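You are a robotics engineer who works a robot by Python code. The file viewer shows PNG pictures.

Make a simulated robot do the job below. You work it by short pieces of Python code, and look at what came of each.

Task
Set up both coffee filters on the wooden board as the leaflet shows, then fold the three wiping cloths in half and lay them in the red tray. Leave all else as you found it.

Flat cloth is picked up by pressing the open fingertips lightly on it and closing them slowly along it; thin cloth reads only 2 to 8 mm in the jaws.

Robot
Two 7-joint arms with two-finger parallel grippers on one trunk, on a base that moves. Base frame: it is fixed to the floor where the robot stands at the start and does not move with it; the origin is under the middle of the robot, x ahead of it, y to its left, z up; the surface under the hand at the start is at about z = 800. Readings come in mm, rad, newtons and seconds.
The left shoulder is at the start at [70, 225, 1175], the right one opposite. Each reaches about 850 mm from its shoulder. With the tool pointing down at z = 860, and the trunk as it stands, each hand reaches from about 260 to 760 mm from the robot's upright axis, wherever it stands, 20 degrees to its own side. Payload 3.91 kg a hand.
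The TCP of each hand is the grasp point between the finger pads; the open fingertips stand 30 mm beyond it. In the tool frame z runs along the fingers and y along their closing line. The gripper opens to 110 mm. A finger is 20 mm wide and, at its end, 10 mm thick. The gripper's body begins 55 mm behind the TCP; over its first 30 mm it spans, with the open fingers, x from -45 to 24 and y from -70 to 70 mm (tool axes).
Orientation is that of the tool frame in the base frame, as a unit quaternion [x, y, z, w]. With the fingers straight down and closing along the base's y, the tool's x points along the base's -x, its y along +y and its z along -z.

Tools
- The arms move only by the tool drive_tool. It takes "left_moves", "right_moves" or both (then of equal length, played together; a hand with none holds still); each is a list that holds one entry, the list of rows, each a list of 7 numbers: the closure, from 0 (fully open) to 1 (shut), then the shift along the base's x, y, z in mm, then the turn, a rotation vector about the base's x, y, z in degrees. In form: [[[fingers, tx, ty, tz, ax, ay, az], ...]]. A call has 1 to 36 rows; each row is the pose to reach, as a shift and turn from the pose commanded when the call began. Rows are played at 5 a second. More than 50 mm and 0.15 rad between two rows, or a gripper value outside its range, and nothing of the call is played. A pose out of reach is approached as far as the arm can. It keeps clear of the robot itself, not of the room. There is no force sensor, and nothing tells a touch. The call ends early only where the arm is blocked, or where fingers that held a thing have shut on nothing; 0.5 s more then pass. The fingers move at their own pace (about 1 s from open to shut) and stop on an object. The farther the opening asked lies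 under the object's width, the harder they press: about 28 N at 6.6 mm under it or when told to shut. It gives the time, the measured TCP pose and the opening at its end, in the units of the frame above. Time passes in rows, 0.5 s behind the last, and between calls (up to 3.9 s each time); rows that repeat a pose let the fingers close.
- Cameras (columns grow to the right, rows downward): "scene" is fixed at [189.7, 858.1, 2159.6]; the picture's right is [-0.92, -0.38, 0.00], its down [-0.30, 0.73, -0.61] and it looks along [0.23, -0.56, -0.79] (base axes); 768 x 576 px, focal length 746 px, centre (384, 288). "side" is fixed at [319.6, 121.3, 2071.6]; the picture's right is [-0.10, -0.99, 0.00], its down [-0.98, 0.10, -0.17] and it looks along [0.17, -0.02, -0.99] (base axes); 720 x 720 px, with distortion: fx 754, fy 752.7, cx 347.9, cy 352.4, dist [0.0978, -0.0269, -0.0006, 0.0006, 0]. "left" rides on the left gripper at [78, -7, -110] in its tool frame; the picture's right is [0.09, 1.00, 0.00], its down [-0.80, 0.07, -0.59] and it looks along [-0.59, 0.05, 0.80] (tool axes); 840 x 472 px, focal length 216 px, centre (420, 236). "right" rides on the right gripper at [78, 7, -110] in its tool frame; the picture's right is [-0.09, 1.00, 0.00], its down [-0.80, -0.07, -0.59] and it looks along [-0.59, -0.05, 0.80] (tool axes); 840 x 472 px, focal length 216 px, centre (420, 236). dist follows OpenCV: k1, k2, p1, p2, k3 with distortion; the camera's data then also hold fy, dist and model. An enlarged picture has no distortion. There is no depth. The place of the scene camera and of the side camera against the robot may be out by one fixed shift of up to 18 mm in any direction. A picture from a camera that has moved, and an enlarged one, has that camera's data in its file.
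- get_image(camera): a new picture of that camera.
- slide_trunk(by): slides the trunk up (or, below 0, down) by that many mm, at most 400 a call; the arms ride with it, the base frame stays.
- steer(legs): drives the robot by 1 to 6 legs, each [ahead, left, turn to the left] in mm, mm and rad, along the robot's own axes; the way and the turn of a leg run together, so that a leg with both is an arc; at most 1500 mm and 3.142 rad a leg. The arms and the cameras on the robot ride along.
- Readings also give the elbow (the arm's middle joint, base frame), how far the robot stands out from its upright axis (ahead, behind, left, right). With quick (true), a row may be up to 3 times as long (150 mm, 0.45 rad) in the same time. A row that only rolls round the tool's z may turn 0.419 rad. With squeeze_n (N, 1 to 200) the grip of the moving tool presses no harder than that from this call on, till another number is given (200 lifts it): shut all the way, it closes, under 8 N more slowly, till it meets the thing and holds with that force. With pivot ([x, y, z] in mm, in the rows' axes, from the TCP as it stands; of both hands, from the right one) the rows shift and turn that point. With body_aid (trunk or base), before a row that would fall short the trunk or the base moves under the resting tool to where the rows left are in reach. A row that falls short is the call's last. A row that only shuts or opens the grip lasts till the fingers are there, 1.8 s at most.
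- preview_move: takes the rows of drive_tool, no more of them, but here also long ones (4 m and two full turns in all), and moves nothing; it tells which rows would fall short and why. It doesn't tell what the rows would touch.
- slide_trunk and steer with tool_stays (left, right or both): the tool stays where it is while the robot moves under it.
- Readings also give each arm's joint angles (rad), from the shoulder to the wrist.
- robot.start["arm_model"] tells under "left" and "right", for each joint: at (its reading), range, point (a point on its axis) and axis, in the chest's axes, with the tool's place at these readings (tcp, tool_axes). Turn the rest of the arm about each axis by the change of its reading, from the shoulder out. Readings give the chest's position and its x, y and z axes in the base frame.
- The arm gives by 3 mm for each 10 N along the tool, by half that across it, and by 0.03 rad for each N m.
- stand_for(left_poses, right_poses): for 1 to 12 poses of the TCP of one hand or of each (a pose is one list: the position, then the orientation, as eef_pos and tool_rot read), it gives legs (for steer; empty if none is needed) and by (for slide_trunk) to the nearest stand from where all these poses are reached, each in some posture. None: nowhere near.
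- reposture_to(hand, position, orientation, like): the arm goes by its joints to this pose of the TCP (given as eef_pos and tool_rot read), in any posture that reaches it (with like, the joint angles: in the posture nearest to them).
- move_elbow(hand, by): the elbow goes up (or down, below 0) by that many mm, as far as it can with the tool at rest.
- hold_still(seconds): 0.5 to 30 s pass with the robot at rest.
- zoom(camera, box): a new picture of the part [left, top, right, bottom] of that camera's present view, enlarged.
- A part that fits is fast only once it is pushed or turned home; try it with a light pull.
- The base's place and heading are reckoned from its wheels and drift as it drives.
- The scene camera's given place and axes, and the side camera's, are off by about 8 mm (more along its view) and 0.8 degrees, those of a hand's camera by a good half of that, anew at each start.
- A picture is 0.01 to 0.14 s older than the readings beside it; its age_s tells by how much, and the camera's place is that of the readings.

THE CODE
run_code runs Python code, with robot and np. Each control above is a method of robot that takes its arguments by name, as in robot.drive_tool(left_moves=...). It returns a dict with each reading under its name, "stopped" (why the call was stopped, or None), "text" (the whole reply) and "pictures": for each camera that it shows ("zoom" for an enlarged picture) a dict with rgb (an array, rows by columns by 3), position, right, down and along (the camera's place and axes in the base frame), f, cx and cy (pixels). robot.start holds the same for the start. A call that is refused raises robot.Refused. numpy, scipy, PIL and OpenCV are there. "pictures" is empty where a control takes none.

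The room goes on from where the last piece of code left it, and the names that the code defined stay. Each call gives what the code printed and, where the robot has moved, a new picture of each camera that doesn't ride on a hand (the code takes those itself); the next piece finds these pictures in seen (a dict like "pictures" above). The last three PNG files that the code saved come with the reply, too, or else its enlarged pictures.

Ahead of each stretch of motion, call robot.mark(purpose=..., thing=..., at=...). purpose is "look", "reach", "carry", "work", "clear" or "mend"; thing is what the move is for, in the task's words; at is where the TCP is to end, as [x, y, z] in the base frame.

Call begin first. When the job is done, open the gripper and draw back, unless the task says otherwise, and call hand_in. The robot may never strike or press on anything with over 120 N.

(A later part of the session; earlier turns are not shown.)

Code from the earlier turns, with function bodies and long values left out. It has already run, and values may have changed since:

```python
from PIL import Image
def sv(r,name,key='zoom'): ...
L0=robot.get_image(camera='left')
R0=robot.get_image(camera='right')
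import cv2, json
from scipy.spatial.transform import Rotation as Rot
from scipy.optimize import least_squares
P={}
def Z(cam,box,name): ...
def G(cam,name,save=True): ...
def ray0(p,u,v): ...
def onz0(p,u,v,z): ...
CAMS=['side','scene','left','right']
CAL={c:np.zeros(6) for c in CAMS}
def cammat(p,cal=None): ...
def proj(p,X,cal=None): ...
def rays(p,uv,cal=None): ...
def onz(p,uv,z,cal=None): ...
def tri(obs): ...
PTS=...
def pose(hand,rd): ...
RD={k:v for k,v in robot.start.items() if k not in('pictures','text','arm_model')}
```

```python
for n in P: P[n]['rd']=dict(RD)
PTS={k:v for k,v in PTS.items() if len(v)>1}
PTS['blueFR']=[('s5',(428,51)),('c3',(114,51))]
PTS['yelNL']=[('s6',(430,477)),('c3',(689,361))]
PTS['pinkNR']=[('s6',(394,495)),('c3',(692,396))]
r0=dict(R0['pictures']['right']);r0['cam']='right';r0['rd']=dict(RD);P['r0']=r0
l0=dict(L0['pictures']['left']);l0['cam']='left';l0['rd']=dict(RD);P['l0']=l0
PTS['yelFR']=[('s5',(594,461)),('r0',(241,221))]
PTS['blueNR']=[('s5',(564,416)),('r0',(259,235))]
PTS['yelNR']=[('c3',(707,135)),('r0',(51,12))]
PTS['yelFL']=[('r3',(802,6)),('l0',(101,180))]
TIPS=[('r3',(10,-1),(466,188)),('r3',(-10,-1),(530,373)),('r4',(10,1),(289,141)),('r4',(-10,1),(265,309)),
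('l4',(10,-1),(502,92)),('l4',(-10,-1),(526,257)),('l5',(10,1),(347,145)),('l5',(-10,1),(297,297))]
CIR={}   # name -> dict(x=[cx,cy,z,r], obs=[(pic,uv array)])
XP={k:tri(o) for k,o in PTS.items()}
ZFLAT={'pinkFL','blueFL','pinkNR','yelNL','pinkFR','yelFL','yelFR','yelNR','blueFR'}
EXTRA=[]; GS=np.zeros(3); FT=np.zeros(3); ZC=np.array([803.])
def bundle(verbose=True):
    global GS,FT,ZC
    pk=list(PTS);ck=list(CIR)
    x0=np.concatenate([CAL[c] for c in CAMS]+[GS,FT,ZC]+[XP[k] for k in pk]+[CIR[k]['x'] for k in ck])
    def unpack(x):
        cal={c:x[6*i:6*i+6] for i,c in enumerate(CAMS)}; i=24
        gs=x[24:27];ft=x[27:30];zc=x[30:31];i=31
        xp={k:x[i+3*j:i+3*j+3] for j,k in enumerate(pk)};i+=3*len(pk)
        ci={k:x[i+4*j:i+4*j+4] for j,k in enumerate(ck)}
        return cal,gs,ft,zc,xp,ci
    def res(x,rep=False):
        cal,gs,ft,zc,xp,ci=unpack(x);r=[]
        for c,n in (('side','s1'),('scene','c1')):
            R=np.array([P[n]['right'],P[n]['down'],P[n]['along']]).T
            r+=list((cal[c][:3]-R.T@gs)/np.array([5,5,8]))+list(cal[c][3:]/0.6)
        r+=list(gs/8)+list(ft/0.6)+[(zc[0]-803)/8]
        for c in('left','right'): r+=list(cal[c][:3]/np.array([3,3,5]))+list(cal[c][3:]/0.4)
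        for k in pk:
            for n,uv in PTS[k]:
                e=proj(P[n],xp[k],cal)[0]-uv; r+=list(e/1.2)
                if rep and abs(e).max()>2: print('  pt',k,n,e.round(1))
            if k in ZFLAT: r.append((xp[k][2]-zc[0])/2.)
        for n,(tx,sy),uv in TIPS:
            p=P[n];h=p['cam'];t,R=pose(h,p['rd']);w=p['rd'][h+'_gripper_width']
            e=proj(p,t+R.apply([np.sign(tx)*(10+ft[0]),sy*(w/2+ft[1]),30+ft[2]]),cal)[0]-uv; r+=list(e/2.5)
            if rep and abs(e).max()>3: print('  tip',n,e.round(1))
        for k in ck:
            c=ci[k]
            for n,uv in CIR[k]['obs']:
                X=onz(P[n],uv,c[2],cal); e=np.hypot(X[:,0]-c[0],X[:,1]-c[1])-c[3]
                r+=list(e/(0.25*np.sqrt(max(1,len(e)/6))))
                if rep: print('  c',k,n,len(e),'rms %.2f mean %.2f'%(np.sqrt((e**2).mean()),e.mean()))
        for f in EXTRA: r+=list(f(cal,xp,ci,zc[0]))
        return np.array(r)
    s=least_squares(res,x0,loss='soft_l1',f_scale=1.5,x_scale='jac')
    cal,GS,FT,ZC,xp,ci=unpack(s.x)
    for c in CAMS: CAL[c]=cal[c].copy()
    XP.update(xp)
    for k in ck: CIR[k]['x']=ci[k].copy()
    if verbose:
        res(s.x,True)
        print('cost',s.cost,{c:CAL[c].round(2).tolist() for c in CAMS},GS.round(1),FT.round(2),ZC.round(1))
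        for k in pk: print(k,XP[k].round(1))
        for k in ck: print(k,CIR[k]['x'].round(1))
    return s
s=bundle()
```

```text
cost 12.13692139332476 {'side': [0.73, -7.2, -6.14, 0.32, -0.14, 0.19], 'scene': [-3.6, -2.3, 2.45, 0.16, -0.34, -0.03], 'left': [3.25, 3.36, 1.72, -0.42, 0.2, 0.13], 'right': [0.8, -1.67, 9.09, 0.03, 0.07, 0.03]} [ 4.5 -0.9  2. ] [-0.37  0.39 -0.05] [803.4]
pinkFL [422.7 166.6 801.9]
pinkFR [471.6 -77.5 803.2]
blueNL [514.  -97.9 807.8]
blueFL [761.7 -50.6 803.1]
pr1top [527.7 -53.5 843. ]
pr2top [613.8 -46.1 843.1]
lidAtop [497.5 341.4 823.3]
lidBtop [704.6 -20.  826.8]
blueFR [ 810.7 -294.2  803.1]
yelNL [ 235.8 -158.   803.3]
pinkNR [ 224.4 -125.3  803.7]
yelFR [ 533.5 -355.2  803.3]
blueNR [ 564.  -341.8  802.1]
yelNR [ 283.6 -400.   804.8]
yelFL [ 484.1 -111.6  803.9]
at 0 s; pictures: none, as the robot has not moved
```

```python
from scipy.ndimage import map_coordinates, gaussian_filter
def circ(c,n=90,a0=0,a1=360):
    a=np.radians(np.linspace(a0,a1,n,endpoint=False)); return np.c_[c[0]+c[3]*np.cos(a),c[1]+c[3]*np.sin(a),np.full(n,c[2])]
def edges(n,c,w=4,pol=0,N=72,mask=None,minq=2.5,sig=1.0):
    p=P[n]; im=gaussian_filter(p['rgb'].astype(float),(sig,sig,0)); H,W=im.shape[:2]
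    uv=proj(p,circ(c,N)); c2=np.array(c,float).copy(); c2[3]+=0.5; nn=proj(p,circ(c2,N))-uv
    tg=np.roll(uv,-1,0)-np.roll(uv,1,0); tg/=np.linalg.norm(tg,axis=1)[:,None]; nr=np.c_[tg[:,1],-tg[:,0]]; nr*=np.sign((nr*nn).sum(1))[:,None]
    ts=np.arange(-w-1,w+1.01,0.25); out=[]
    for q,d,t in zip(uv,nr,tg):
        if not(w+3<q[0]<W-w-3 and w+3<q[1]<H-w-3): continue
        if mask is not None and not mask(q): continue
        pr=0
        for k in(-2,-1,0,1,2):
            pts=q+ts[:,None]*d+k*t
            pr=pr+np.stack([map_coordinates(im[...,ch],[pts[:,1]-.5,pts[:,0]-.5],order=1) for ch in range(3)],1)/5
        g=(pr[8:]-pr[:-8])/2; tt=ts[4:-4]
        s=np.linalg.norm(g,axis=1)/1.73 if pol==0 else pol*g.mean(1)
        i=s.argmax()
        if s[i]>minq and 0<i<len(s)-1: out.append(q+tt[i]*d)
    return np.array(out)
def fitc(obs,x0,fix={}):
    def f(x):
        r=[]
        for n,uv in obs:
            X=onz(P[n],uv,x[2]); r+=list(np.hypot(X[:,0]-x[0],X[:,1]-x[1])-x[3])
        for i,v in fix.items(): r.append((x[i]-v)*100)
        return np.array(r)
    s=least_squares(f,np.array(x0,float),loss='soft_l1',f_scale=0.3); return s.x,np.sqrt(np.mean(s.fun**2))
def overlay(n,cs,out,pts=None,gain=1.0,scale=1):
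    im=np.clip(P[n]['rgb'].astype(float)*gain,0,255).astype(np.uint8).copy()
    if scale!=1: im=cv2.resize(im,None,fx=scale,fy=scale,interpolation=cv2.INTER_CUBIC)
    for c in cs:
        for q in proj(P[n],circ(c,60)):
            if np.all(np.abs(q)<5000): cv2.circle(im,(int(q[0]*scale),int(q[1]*scale)),1,(0,255,0),-1)
    if pts is not None:
        for q in pts: cv2.circle(im,(int(q[0]*scale),int(q[1]*scale)),1,(255,0,255),-1)
    if out: Image.fromarray(im).save(out)
    return im
man={
'chA':[('s3',[(99,166),(268,166),(183,82),(183,250)]),('c1',[(112,302),(297,296),(208,210),(200,388)]),('r2',[(800,388),(698,438)])][:2],
'chB':[('c2',[(158,289),(261,288),(211,239),(208,338)]),('l3',[(333,165),(489,155),(414,72),(408,247)])],
'flA':[('s3',[(345,190),(235,77),(225,310),(130,260)]),('c1',[(354,358),(93,372),(290,472),(320,272)])],
'flB':[('c2',[(134,328),(281,326),(208,397)]),('l3',[(305,135),(405,29),(484,92),(340,222)]),('s4',[(221,335),(110,462),(185,250)])],
'g1':[('s4',[(375,302),(577,302),(476,200),(476,403)]),('l2',[(200,180),(310,60),(536,300),(430,418),(260,335)])],
'g2':[('s3',[(122,462),(223,361),(215,558),(322,445)]),('c1',[(409,378),(520,273),(624,378),(512,481)])],
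'lidA':[('s3',[(456,380),(632,380),(546,296)]),('c1',[(493,173),(679,170),(588,84),(584,260)]),('l3',[(316,395),(418,392),(367,349),(367,439)])],
'lidB':[('s1',[(552,112),(650,112),(601,64),(601,159)]),('c3',[(52,306),(128,304),(90,274),(90,335)])],
'pr1':[('s1',[(648,383),(686,345),(684,420)]),('c3',[(276,346),(335,346),(305,370)]),('r1',[(349,244),(421,243),(385,211)])],
'pr2':[('s1',[(620,249),(697,249),(658,211),(658,286)]),('c3',[(176,320),(234,320),(204,344)]),('r1',[(372,343),(436,341),(403,318)])],
'ringLo':[('s2',[(137,398),(332,394),(236,294),(232,498)]),('c2',[(418,446),(560,452),(488,518)])],
'ringLi':[('s2',[(156,398),(315,394),(236,313),(234,478)]),('c2',[(431,446),(548,452),(488,506)])],
}
C0={}
for k,o in man.items():
    o=[(n,np.array(uv,float)) for n,uv in o]
    X=onz(o[0][0],o[0][1],840).mean(0)
    C0[k],e=fitc(o,[X[0],X[1],840,30]); print(k,C0[k].round(1),round(e,2))
```

```text
chA [577.3 447.9 864.2  29. ] 0.11
chB [362.1 340.5 864.6  28.8] 0.23
flA [577.5 448.  808.   42.1] 0.39
flB [362.3 339.7 809.1  41.9] 0.22
g1 [359.9 204.7 877.4  32.9] 0.51
g2 [474.  437.1 876.7  33. ] 0.35
lidA [497.5 341.5 806.1  31.2] 0.32
lidB [705.4 -20.8 808.9  31.2] 0.18
pr1 [527.6 -53.7 802.9  24.1] 0.37
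pr2 [614.3 -46.7 802.1  24.3] 0.49
ringLo [192.5 346.3 812.8  39.2] 0.36
ringLi [192.3 346.2 810.8  32. ] 0.54
at 0 s; pictures: none, as the robot has not moved
```

```python
Z('scene',[290,280,430,335],'c4');P['c4']['rd']=dict(RD)
Z('right',[390,180,460,280],'r5');P['r5']['rd']=dict(RD)
Z('side',[375,230,485,385],'s7');P['s7']['rd']=dict(RD)
views={'chA':['s3','c1'],'chB':['c2','l3'],'flA':['s3','c1'],'flB':['c2','l3','s4'],'g1':['s4','l2'],'g2':['s3','c1'],
'lidA':['s3','c1','l3'],'lidB':['s7','c4'],'pr1':['s7','c4','r5'],'pr2':['s7','c4','r5'],'ringLo':['s2','c2'],'ringLi':['s2','c2']}
def refine(k,ns,c,w=3,it=2,fix={},thr=0.5,**kw):
    for _ in range(it):
        obs=[(n,edges(n,c,w,**kw)) for n in ns]; obs=[(n,u) for n,u in obs if len(u)>3]
        c,e=fitc(obs,c,fix)
    o2=[]
    for n,u in obs:
        X=onz(P[n],u,c[2]); e=np.abs(np.hypot(X[:,0]-c[0],X[:,1]-c[1])-c[3]); 
        if (e<thr).sum()>3:o2.append((n,u[e<thr]))
    return c,o2
for k,ns in views.items():
    c,o=refine(k,ns,C0[k],minq=(0.8 if k[0]=='g' else 3),thr=0.8); CIR[k]={'x':c,'obs':o}; print(k,c.round(1),[(n,len(u)) for n,u in o])
s=bundle()
cs=[v['x'] for v in CIR.values()]
a=[overlay(n,cs,None,gain=1.4) for n in('s3','s4')];Image.fromarray(np.hstack(a)).save('a.png')
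a=[overlay(n,cs,None,gain=1.4) for n in('c1','c2')];Image.fromarray(np.hstack(a)).save('b.png')
a=[overlay(n,cs,None,gain=1.4) for n in('l2','l3','r2','r5')];Image.fromarray(np.vstack([np.hstack(a[:2]),np.hstack(a[2:])])).save('c.png')
```

```text
chA [577.3 448.1 864.2  29. ] [('s3', 61), ('c1', 66)]
chB [362.1 340.3 864.6  29. ] [('c2', 62), ('l3', 64)]
flA [577.5 448.3 808.   42. ] [('s3', 57), ('c1', 39)]
flB [362.6 339.9 807.3  42.1] [('c2', 55), ('l3', 53), ('s4', 31)]
g1 [359.7 205.1 877.7  33.1] [('s4', 60), ('l2', 65)]
g2 [473.8 437.6 876.5  32.7] [('s3', 62), ('c1', 57)]
lidA [497.6 341.5 806.3  31.1] [('s3', 60), ('c1', 72), ('l3', 72)]
lidB [705.9 -20.8 806.4  31.1] [('s7', 72), ('c4', 51)]
pr1 [528.  -53.5 801.9  24. ] [('s7', 52), ('c4', 66), ('r5', 66)]
pr2 [614.3 -46.3 802.3  23.9] [('s7', 72), ('c4', 64), ('r5', 40)]
ringLo [192.7 346.  813.   39.5] [('s2', 72), ('c2', 38)]
ringLi [192.7 346.  812.7  31.8] [('s2', 69), ('c2', 42)]
  pt yelNR c3 [2.4 0.4]
  c chA s3 61 rms 0.10 mean -0.02
  c chA c1 66 rms 0.09 mean 0.02
  c chB c2 62 rms 0.14 mean 0.05
  c chB l3 64 rms 0.13 mean -0.05
  c flA s3 57 rms 0.09 mean -0.04
  c flA c1 39 rms 0.08 mean 0.04
  c flB c2 55 rms 0.18 mean 0.08
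  c flB l3 53 rms 0.18 mean 0.03
  c flB s4 31 rms 0.20 mean -0.12
  c g1 s4 60 rms 0.25 mean -0.05
  c g1 l2 65 rms 0.12 mean 0.05
  c g2 s3 62 rms 0.40 mean 0.08
  c g2 c1 57 rms 0.31 mean -0.07
  c lidA s3 60 rms 0.13 mean -0.08
  c lidA c1 72 rms 0.05 mean -0.01
  c lidA l3 72 rms 0.17 mean 0.09
  c lidB s7 72 rms 0.10 mean -0.07
  c lidB c4 51 rms 0.25 mean 0.08
  c pr1 s7 52 rms 0.10 mean 0.00
  c pr1 c4 66 rms 0.09 mean -0.02
  c pr1 r5 66 rms 0.13 mean 0.01
  c pr2 s7 72 rms 0.05 mean 0.02
  c pr2 c4 64 rms 0.16 mean 0.01
  c pr2 r5 40 rms 0.09 mean -0.03
  c ringLo s2 72 rms 0.34 mean 0.16
  c ringLo c2 38 rms 0.44 mean -0.16
  c ringLi s2 69 rms 0.38 mean -0.22
  c ringLi c2 42 rms 0.32 mean 0.23
cost 73.3626716226883 {'side': [0.22, -5.16, -7.77, 0.45, -0.13, 0.19], 'scene': [-4.45, -3.04, 2.76, 0.14, -0.36, -0.1], 'left': [2.77, 3.1, 1.41, -0.53, 0.35, 0.19], 'right': [0.72, -1.85, 8.96, -0.04, 0.1, 0.05]} [ 4.  -0.6  2.6] [-0.35  0.46 -0.05] [802.9]
pinkFL [423.  166.8 801.7]
pinkFR [472.4 -77.6 802.6]
blueNL [515.2 -98.2 806.5]
blueFL [763.2 -50.8 802.4]
pr1top [528.7 -53.6 842.2]
pr2top [614.9 -46.2 842.5]
lidAtop [498.1 341.7 823.7]
lidBtop [706.  -20.2 825.9]
blueFR [ 812.7 -295.   802. ]
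yelNL [ 236.8 -158.3  803.3]
pinkNR [ 225.4 -125.5  803.7]
yelFR [ 534.3 -356.   802.7]
blueNR [ 565.  -342.8  801.1]
yelNR [ 284.3 -400.1  805. ]
yelFL [ 484.7 -111.8  802.9]
chA [577.9 448.4 865.   29. ]
chB [362.5 340.4 865.2  29. ]
flA [578.1 448.6 808.6  42.1]
flB [363.  340.2 808.2  42.1]
g1 [359.9 205.3 877.5  33.1]
g2 [474.2 437.9 877.6  32.7]
lidA [498.2 341.8 806.5  31.1]
lidB [707.3 -21.  805.5  31.1]
pr1 [529.  -53.6 801.4  24. ]
pr2 [615.5 -46.5 801.5  24. ]
ringLo [193.4 346.1 814.5  39.4]
ringLi [193.5 346.  814.3  31.8]
at 0 s; pictures: a.png, b.png, c.png
```

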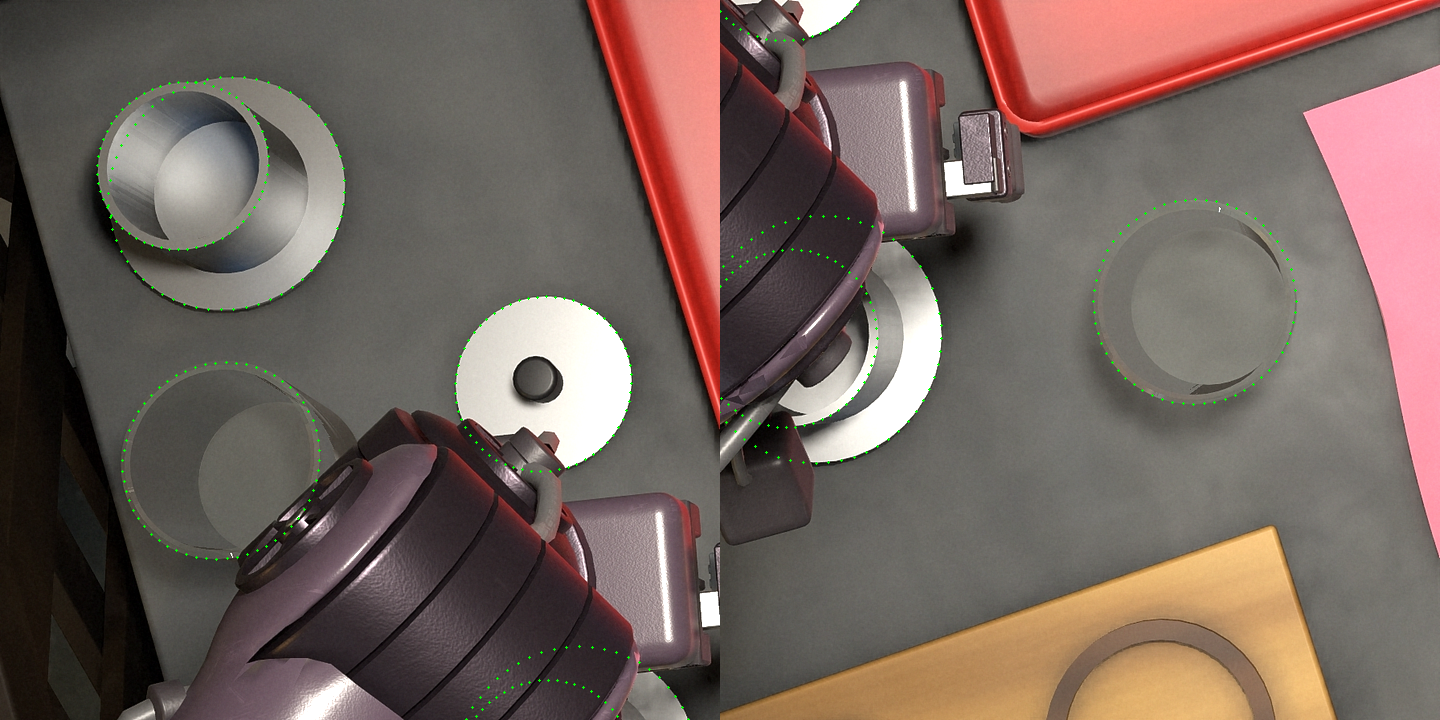

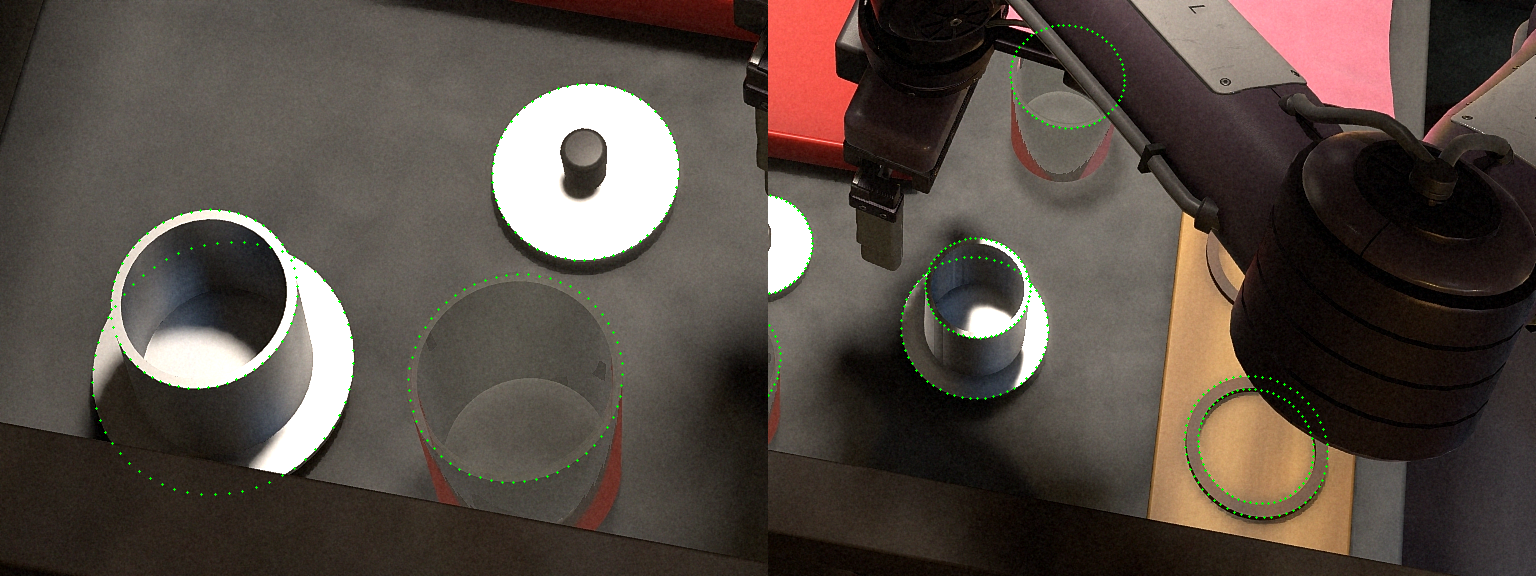

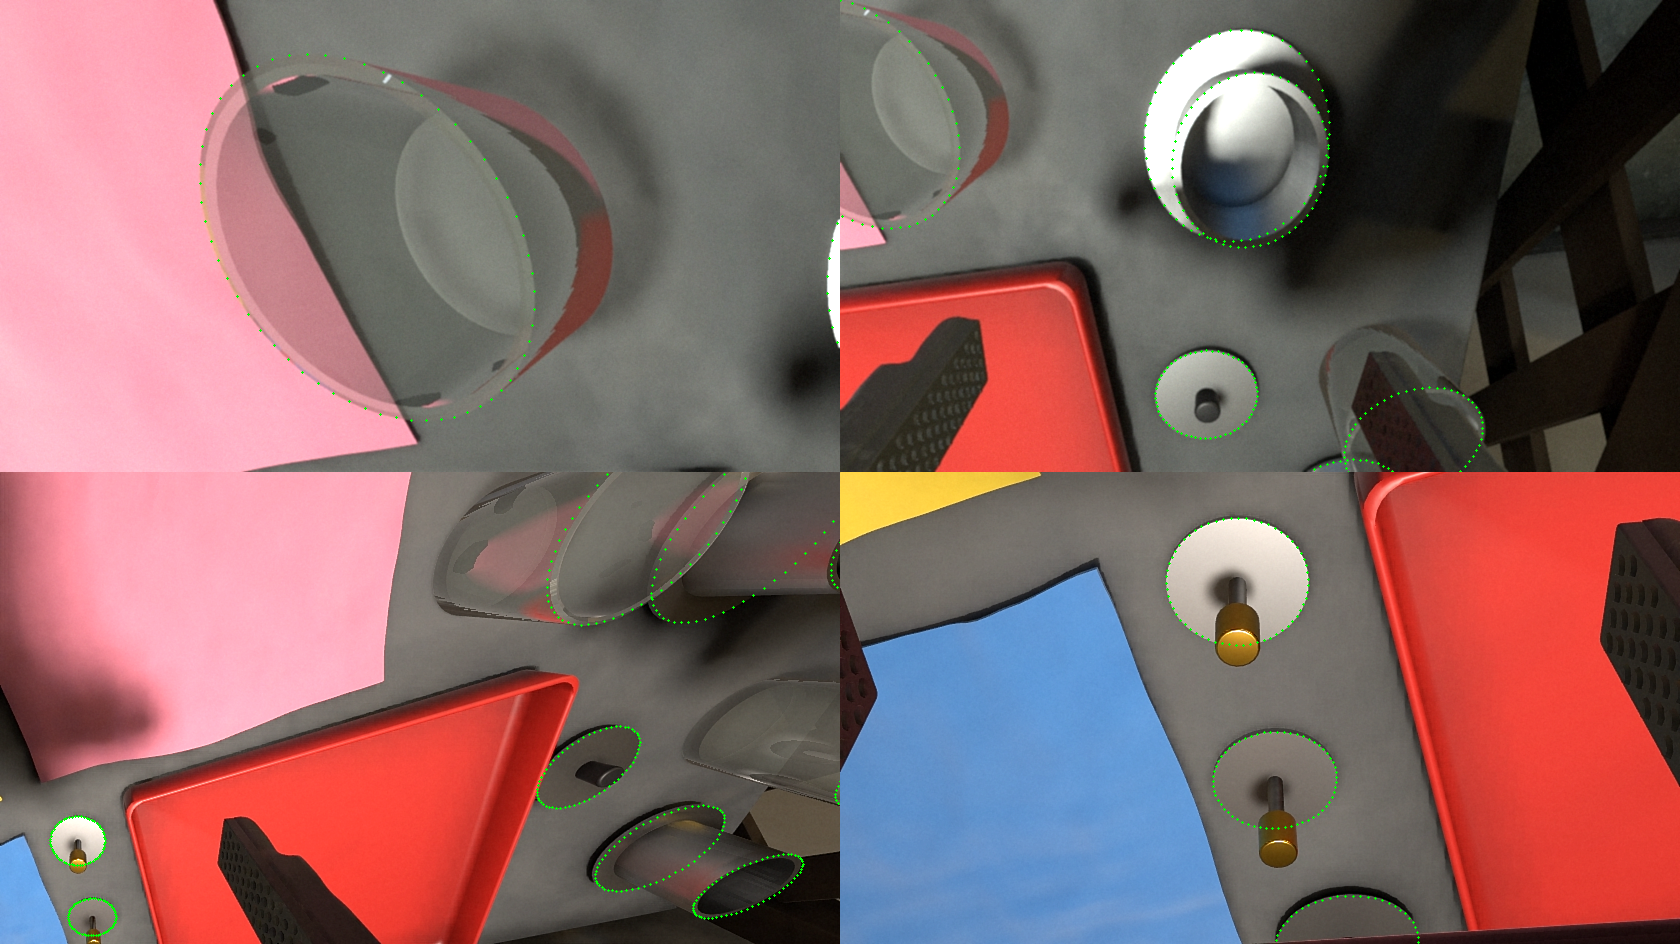

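```python
for a in (('side',[10,280,190,460],'s8'),('scene',[180,490,300,576],'c5'),('scene',[250,295,430,460],'c6')):
    Z(*a);P[a[2]]['rd']=dict(RD)
for n,c in(('S0','side'),('C0','scene')):
    p=dict(robot.start['pictures'][c]);p['cam']=c;p['rd']=dict(RD);P[n]=p
X=onz('s2',[(506,302)],814)[0]
for nm,r in(('ringRo',39.4),('ringRi',32)):
    c,o=refine(nm,['s2'],np.array([X[0],X[1],814,r]),fix={2:814.4});print(nm,c.round(1)); C0[nm]=c
print(onz('s2',[(602,124),(684,386),(138,576),(63,308)],811).round(0))
print(onz('s2',[(95,668),(720,452),(0,330)],800).round(0))
```

```text
ringRo [217.9 234.8 814.4  39.5]
ringRi [217.9 234.7 814.4  31.7]
[[284. 190. 811.]
 [178. 167. 811.]
 [128. 390. 811.]
 [234. 413. 811.]]
[[ 93. 412. 800.]
 [149. 156. 800.]
 [228. 442. 800.]]
at 0 s; pictures: s8.png, c5.png, c6.png
```

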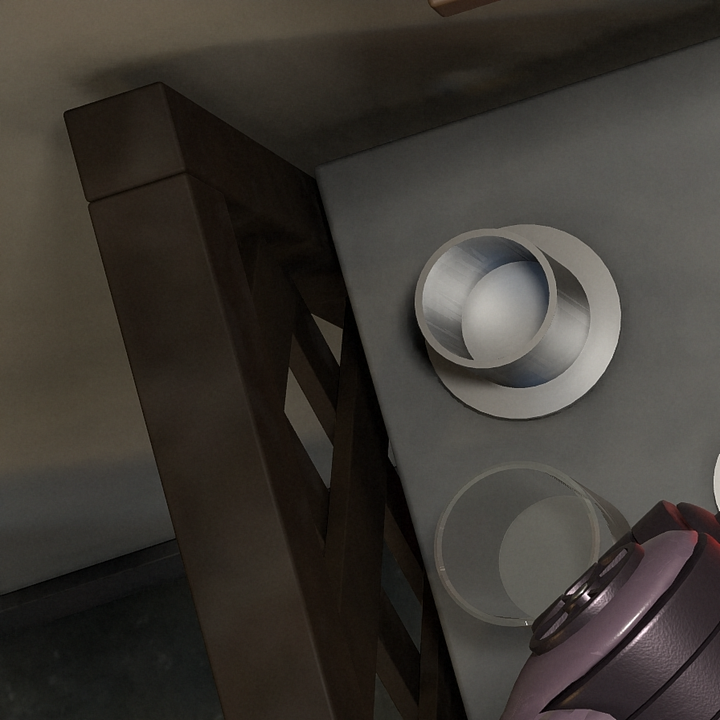

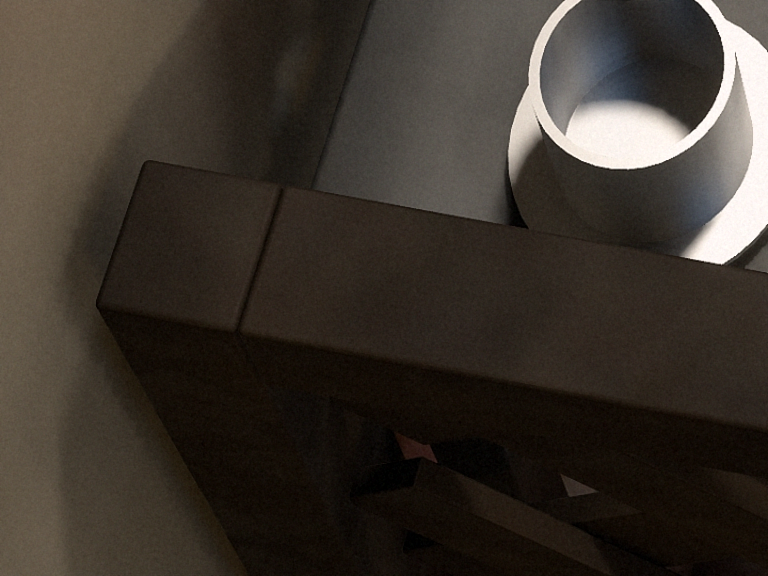

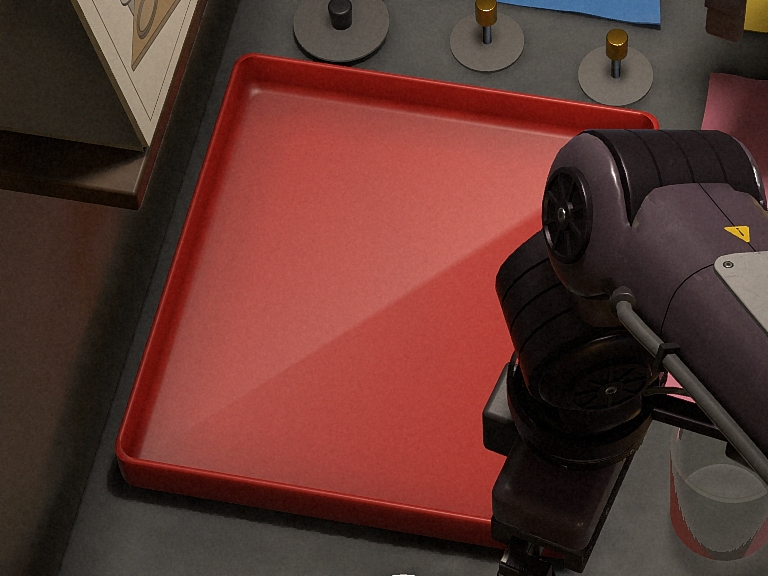

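```python
print('lattice inner top corner',tri([('s8',(162,82)),('c5',(146,160))]).round(0), tri([('s8',(64,112)),('c5',(97,305))]).round(0), tri([('s8',(187,171)),('c5',(283,188))]).round(0))
zl=tri([('s8',(162,82)),('c5',(146,160))])[2]
print(onz('s8',[(338,720)],zl).round(0), onz('S0',[(163,672)],zl).round(0), onz('c2',[(0,450),(700,575)],zl).round(0))
print('tray',tri([('s1',(497,50)),('c6',(238,54))]).round(0),tri([('s1',(54,190)),('c6',(113,456))]).round(0),tri([('s1',(638,452)),('c6',(662,116))]).round(0))
print(onz('s1',[(497,50),(54,190),(638,452),(190,607)],828).round(0))
print('table',onz('s8',[(316,168)],800).round(0),onz('s5',[(440,6)],800).round(0),onz('c3',[(722,117),(92,37)],800).round(0))
print('leaflet',tri([('S0',(11,105)),('C0',(201,193))]).round(0),tri([('S0',(119,281)),('c6',(136,208))]).round(0))
def plan(n,z,out,x0=50,x1=900,y0=-480,y1=620,s=1.0,grid=True):
    ys=np.arange(y1,y0,-1/s);xs=np.arange(x1,x0,-1/s);YY,XX=np.meshgrid(ys,xs)
    uv=proj(P[n],np.c_[XX.ravel(),YY.ravel(),np.full(XX.size,z)]).astype(np.float32)-0.5
    im=cv2.remap(P[n]['rgb'],uv[:,0].reshape(XX.shape),uv[:,1].reshape(XX.shape),cv2.INTER_CUBIC)
    if grid:
        for x in range(int(np.ceil(x0/100))*100,x1,100):
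            v=int((x1-x)*s);im[v]=im[v]//2+60;cv2.putText(im,str(x),(2,v-2),0,0.4,(255,255,0))
        for y in range(int(np.ceil(y0/100))*100,y1,100):
            u=int((y1-y)*s)
            if u<im.shape[1]: im[:,u]=im[:,u]//2+60;cv2.putText(im,str(y),(u+2,12),0,0.4,(255,255,0))
    if out: Image.fromarray(im).save(out)
    return im
_=plan('S0',802,'a.png')
```

```text
lattice inner top corner [659. 546. 948.] [650. 583. 948.] [623. 538. 947.]
[[407. 489. 948.]] [[106. 406. 948.]] [[417. 493. 948.]
 [ 80. 417. 948.]]
tray [748.  41. 828.] [684. 322. 835.] [484. -15. 832.]
[[747.  41. 828.]
 [686. 324. 828.]
 [486. -15. 828.]
 [421. 262. 828.]]
table [[657. 536. 800.]] [[ 843. -308.  800.]] [[ 280. -430.  800.]
 [ 840. -304.  800.]]
leaflet [ 649.  353. 1519.] [ 594.  366. 1212.]
at 0 s; pictures: a.png
```

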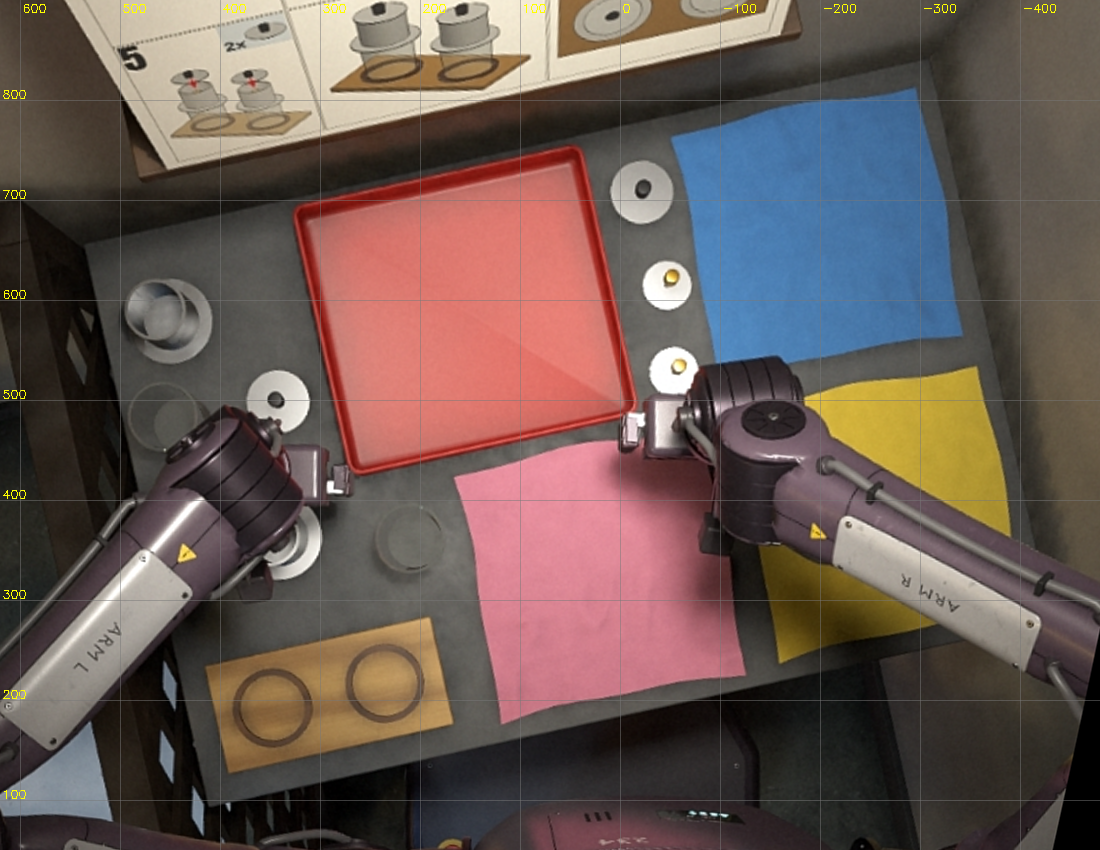

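```python
for a in (('side',[420,100,640,320],'s9'),('scene',[280,110,400,240],'c7'),('side',[520,480,720,680],'s10'),('side',[90,220,180,310],'s11')):
    Z(*a);P[a[2]]['rd']=dict(RD)
Z('scene',[180,300,300,380],'c8');Z('scene',[520,300,768,576],'c9')
Image.fromarray(np.hstack([np.clip(P[n]['rgb']*1.6,0,255).astype(np.uint8) for n in('s9','s10')])).save('a.png')
Image.fromarray(np.hstack([np.clip(P[n]['rgb']*1.8,0,255).astype(np.uint8) for n in('c7','c9')])).save('b.png')
im=np.zeros((720,720+768,3),np.uint8);im[:,:720]=P['s11']['rgb'];im[:576,720:]=P['c8']['rgb'];Image.fromarray(np.clip(im*1.6,0,255).astype(np.uint8)).save('c.png')
```

```text
at 0 s; pictures: a.png, b.png, c.png
```

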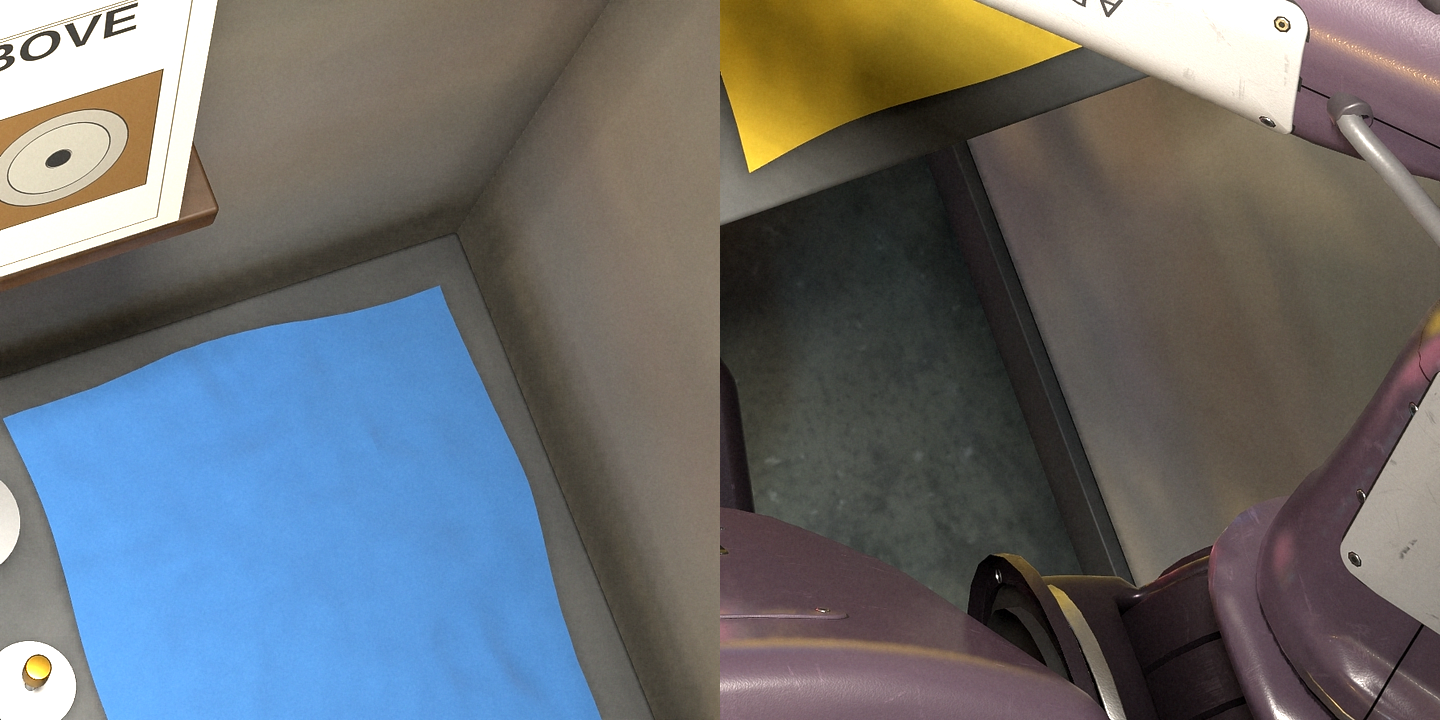

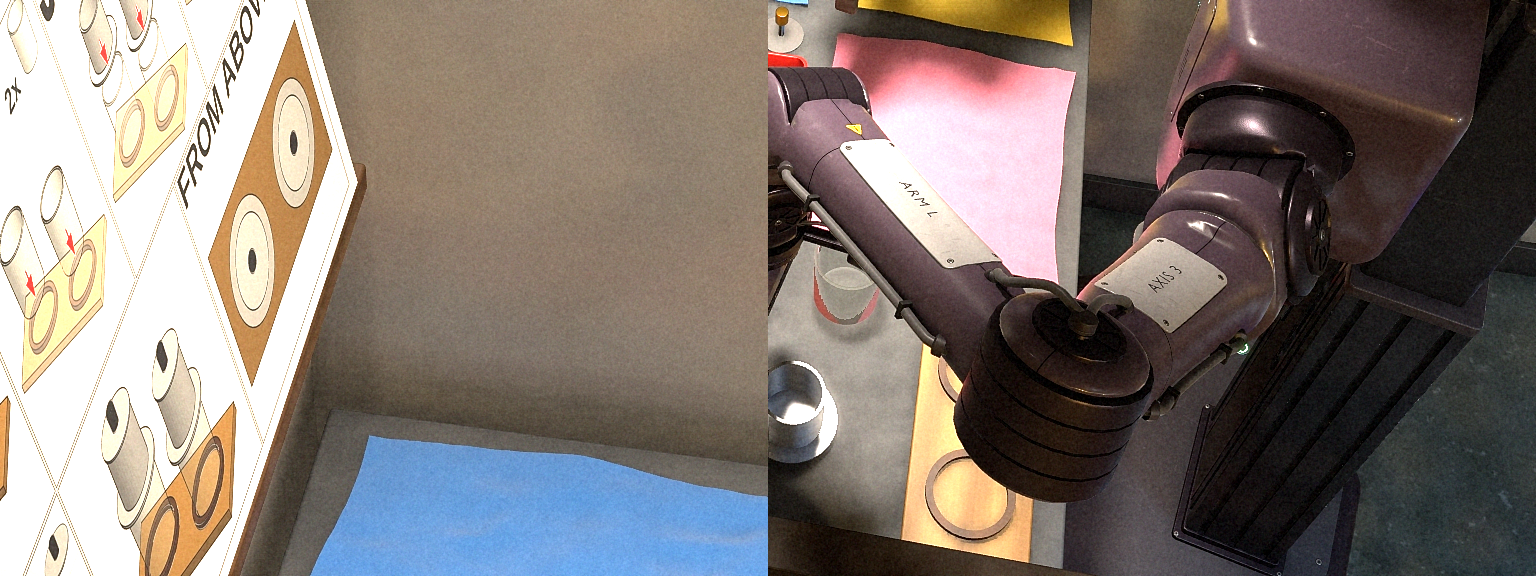

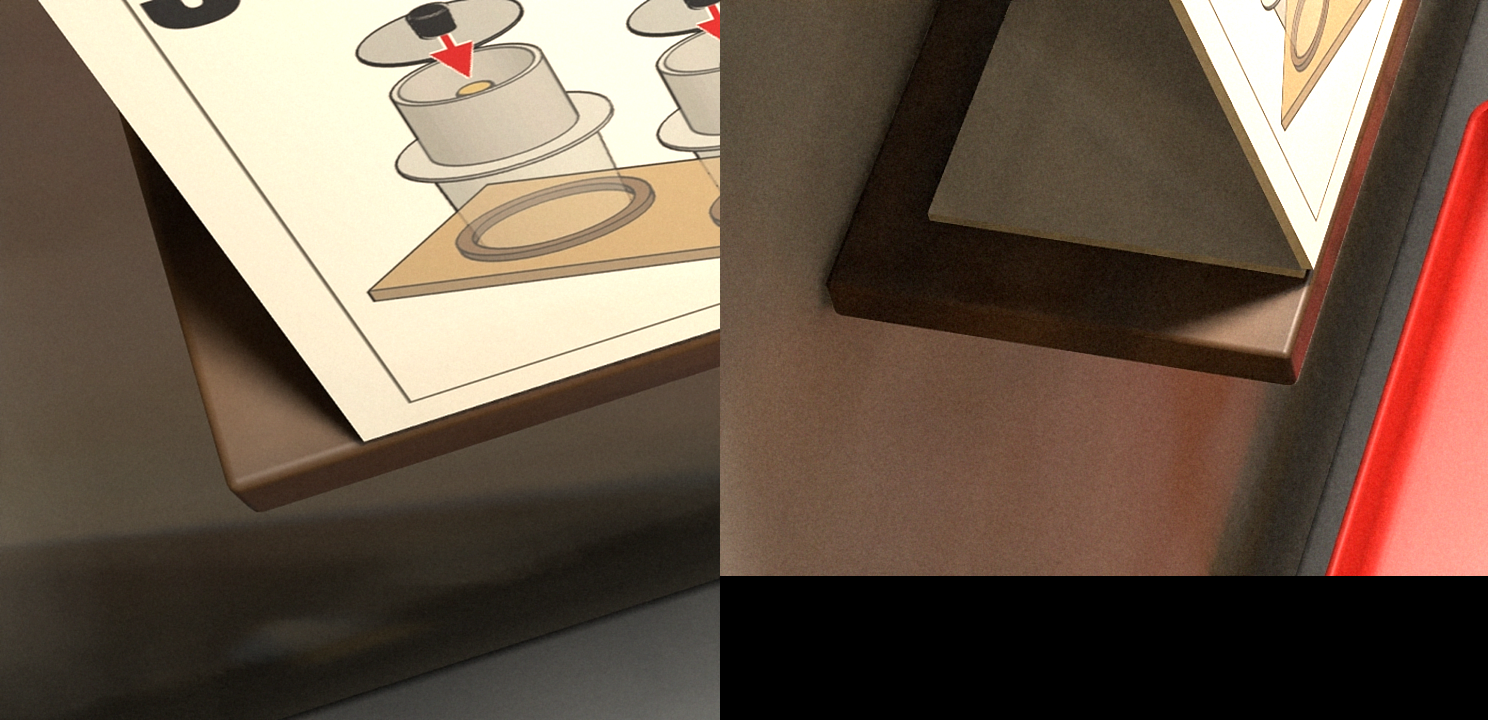

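```python
TH=np.radians(12.5); U=np.array([np.cos(TH),np.sin(TH),0]);V=np.array([-np.sin(TH),np.cos(TH),0]);EZ=np.array([0,0,1.])
MT=np.array([U,V,EZ])
def uvz(X): return np.asarray(X,float)@MT.T
def xyz(q): return np.asarray(q,float)@MT
print('shelf L bottom',uvz(tri([('s11',(258,512)),('c8',(575,384))])).round(0),'top',uvz(tri([('s11',(229,486)),('c8',(569,355))])).round(0))
print('shelf R',uvz(tri([('s9',(218,210)),('c7',(365,166))])).round(0))
print('wall: table corner',uvz(onz('s9',[(457,233),(650,715),(5,378)],800)).round(0),'skirt',uvz(onz('s10',[(250,143),(417,583)],80)).round(0))
print('table',uvz(onz('s2',[(95,668),(720,452),(0,330)],800)).round(0),uvz([[659,546,948],[407,489,948],[80,417,948]]).round(0))
for k in XP: print(k,uvz(XP[k]).round(0))
for k in CIR: print(k,uvz(CIR[k]['x'][:3]).round(0))
print('tray',uvz(onz('s1',[(497,50),(54,190),(638,452),(190,607)],830)).round(0))
print(robot.preview_move(left_moves=[[[0.2,-44,-112,-100,0,0,-40],[0.2,-186,-82,-90,0,0,-40],[0.2,-186,-82,60,0,0,-40]]])['text'])
```

```text
shelf L bottom [ 657.  227. 1207.] top [ 658.  227. 1220.]
shelf R [ 657. -231. 1218.]
wall: table corner [[ 756. -485.  800.]
 [ 472. -482.  800.]
 [ 756. -223.  800.]] skirt [[  85. -505.   80.]
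 [-227. -504.   80.]]
table [[180. 382. 800.]
 [180. 120. 800.]
 [318. 382. 800.]] [[762. 390. 948.]
 [503. 389. 948.]
 [168. 390. 948.]]
pinkFL [449.  71. 802.]
pinkFR [ 444. -178.  803.]
blueNL [ 482. -207.  807.]
blueFL [ 734. -215.  802.]
pr1top [ 505. -167.  842.]
pr2top [ 590. -178.  842.]
lidAtop [560. 226. 824.]
lidBtop [ 685. -173.  826.]
blueFR [ 730. -464.  802.]
yelNL [ 197. -206.  803.]
pinkNR [ 193. -171.  804.]
yelFR [ 445. -463.  803.]
blueNR [ 477. -457.  801.]
yelNR [ 191. -452.  805.]
yelFL [ 449. -214.  803.]
chA [661. 313. 865.]
chB [428. 254. 865.]
flA [661. 313. 809.]
flB [428. 254. 808.]
g1 [396. 123. 878.]
g2 [558. 325. 878.]
lidA [560. 226. 806.]
lidB [ 686. -174.  805.]
pr1 [ 505. -167.  801.]
pr2 [ 591. -179.  802.]
ringLo [264. 296. 815.]
ringLi [264. 296. 814.]
tray [[ 738. -121.  830.]
 [ 740.  167.  830.]
 [ 471. -120.  830.]
 [ 468.  164.  830.]]
left hand would fall short: row 2, 3 (row 2: joint 4 at its end (1 is at the shoulder); short by 70.0 mm and 0.0 rad; the last pose is in reach with the trunk moved by -150.0 mm; with body_aid the robot looks for a place from which the rows are in reach)
at 0 s; pictures: scene, side
```

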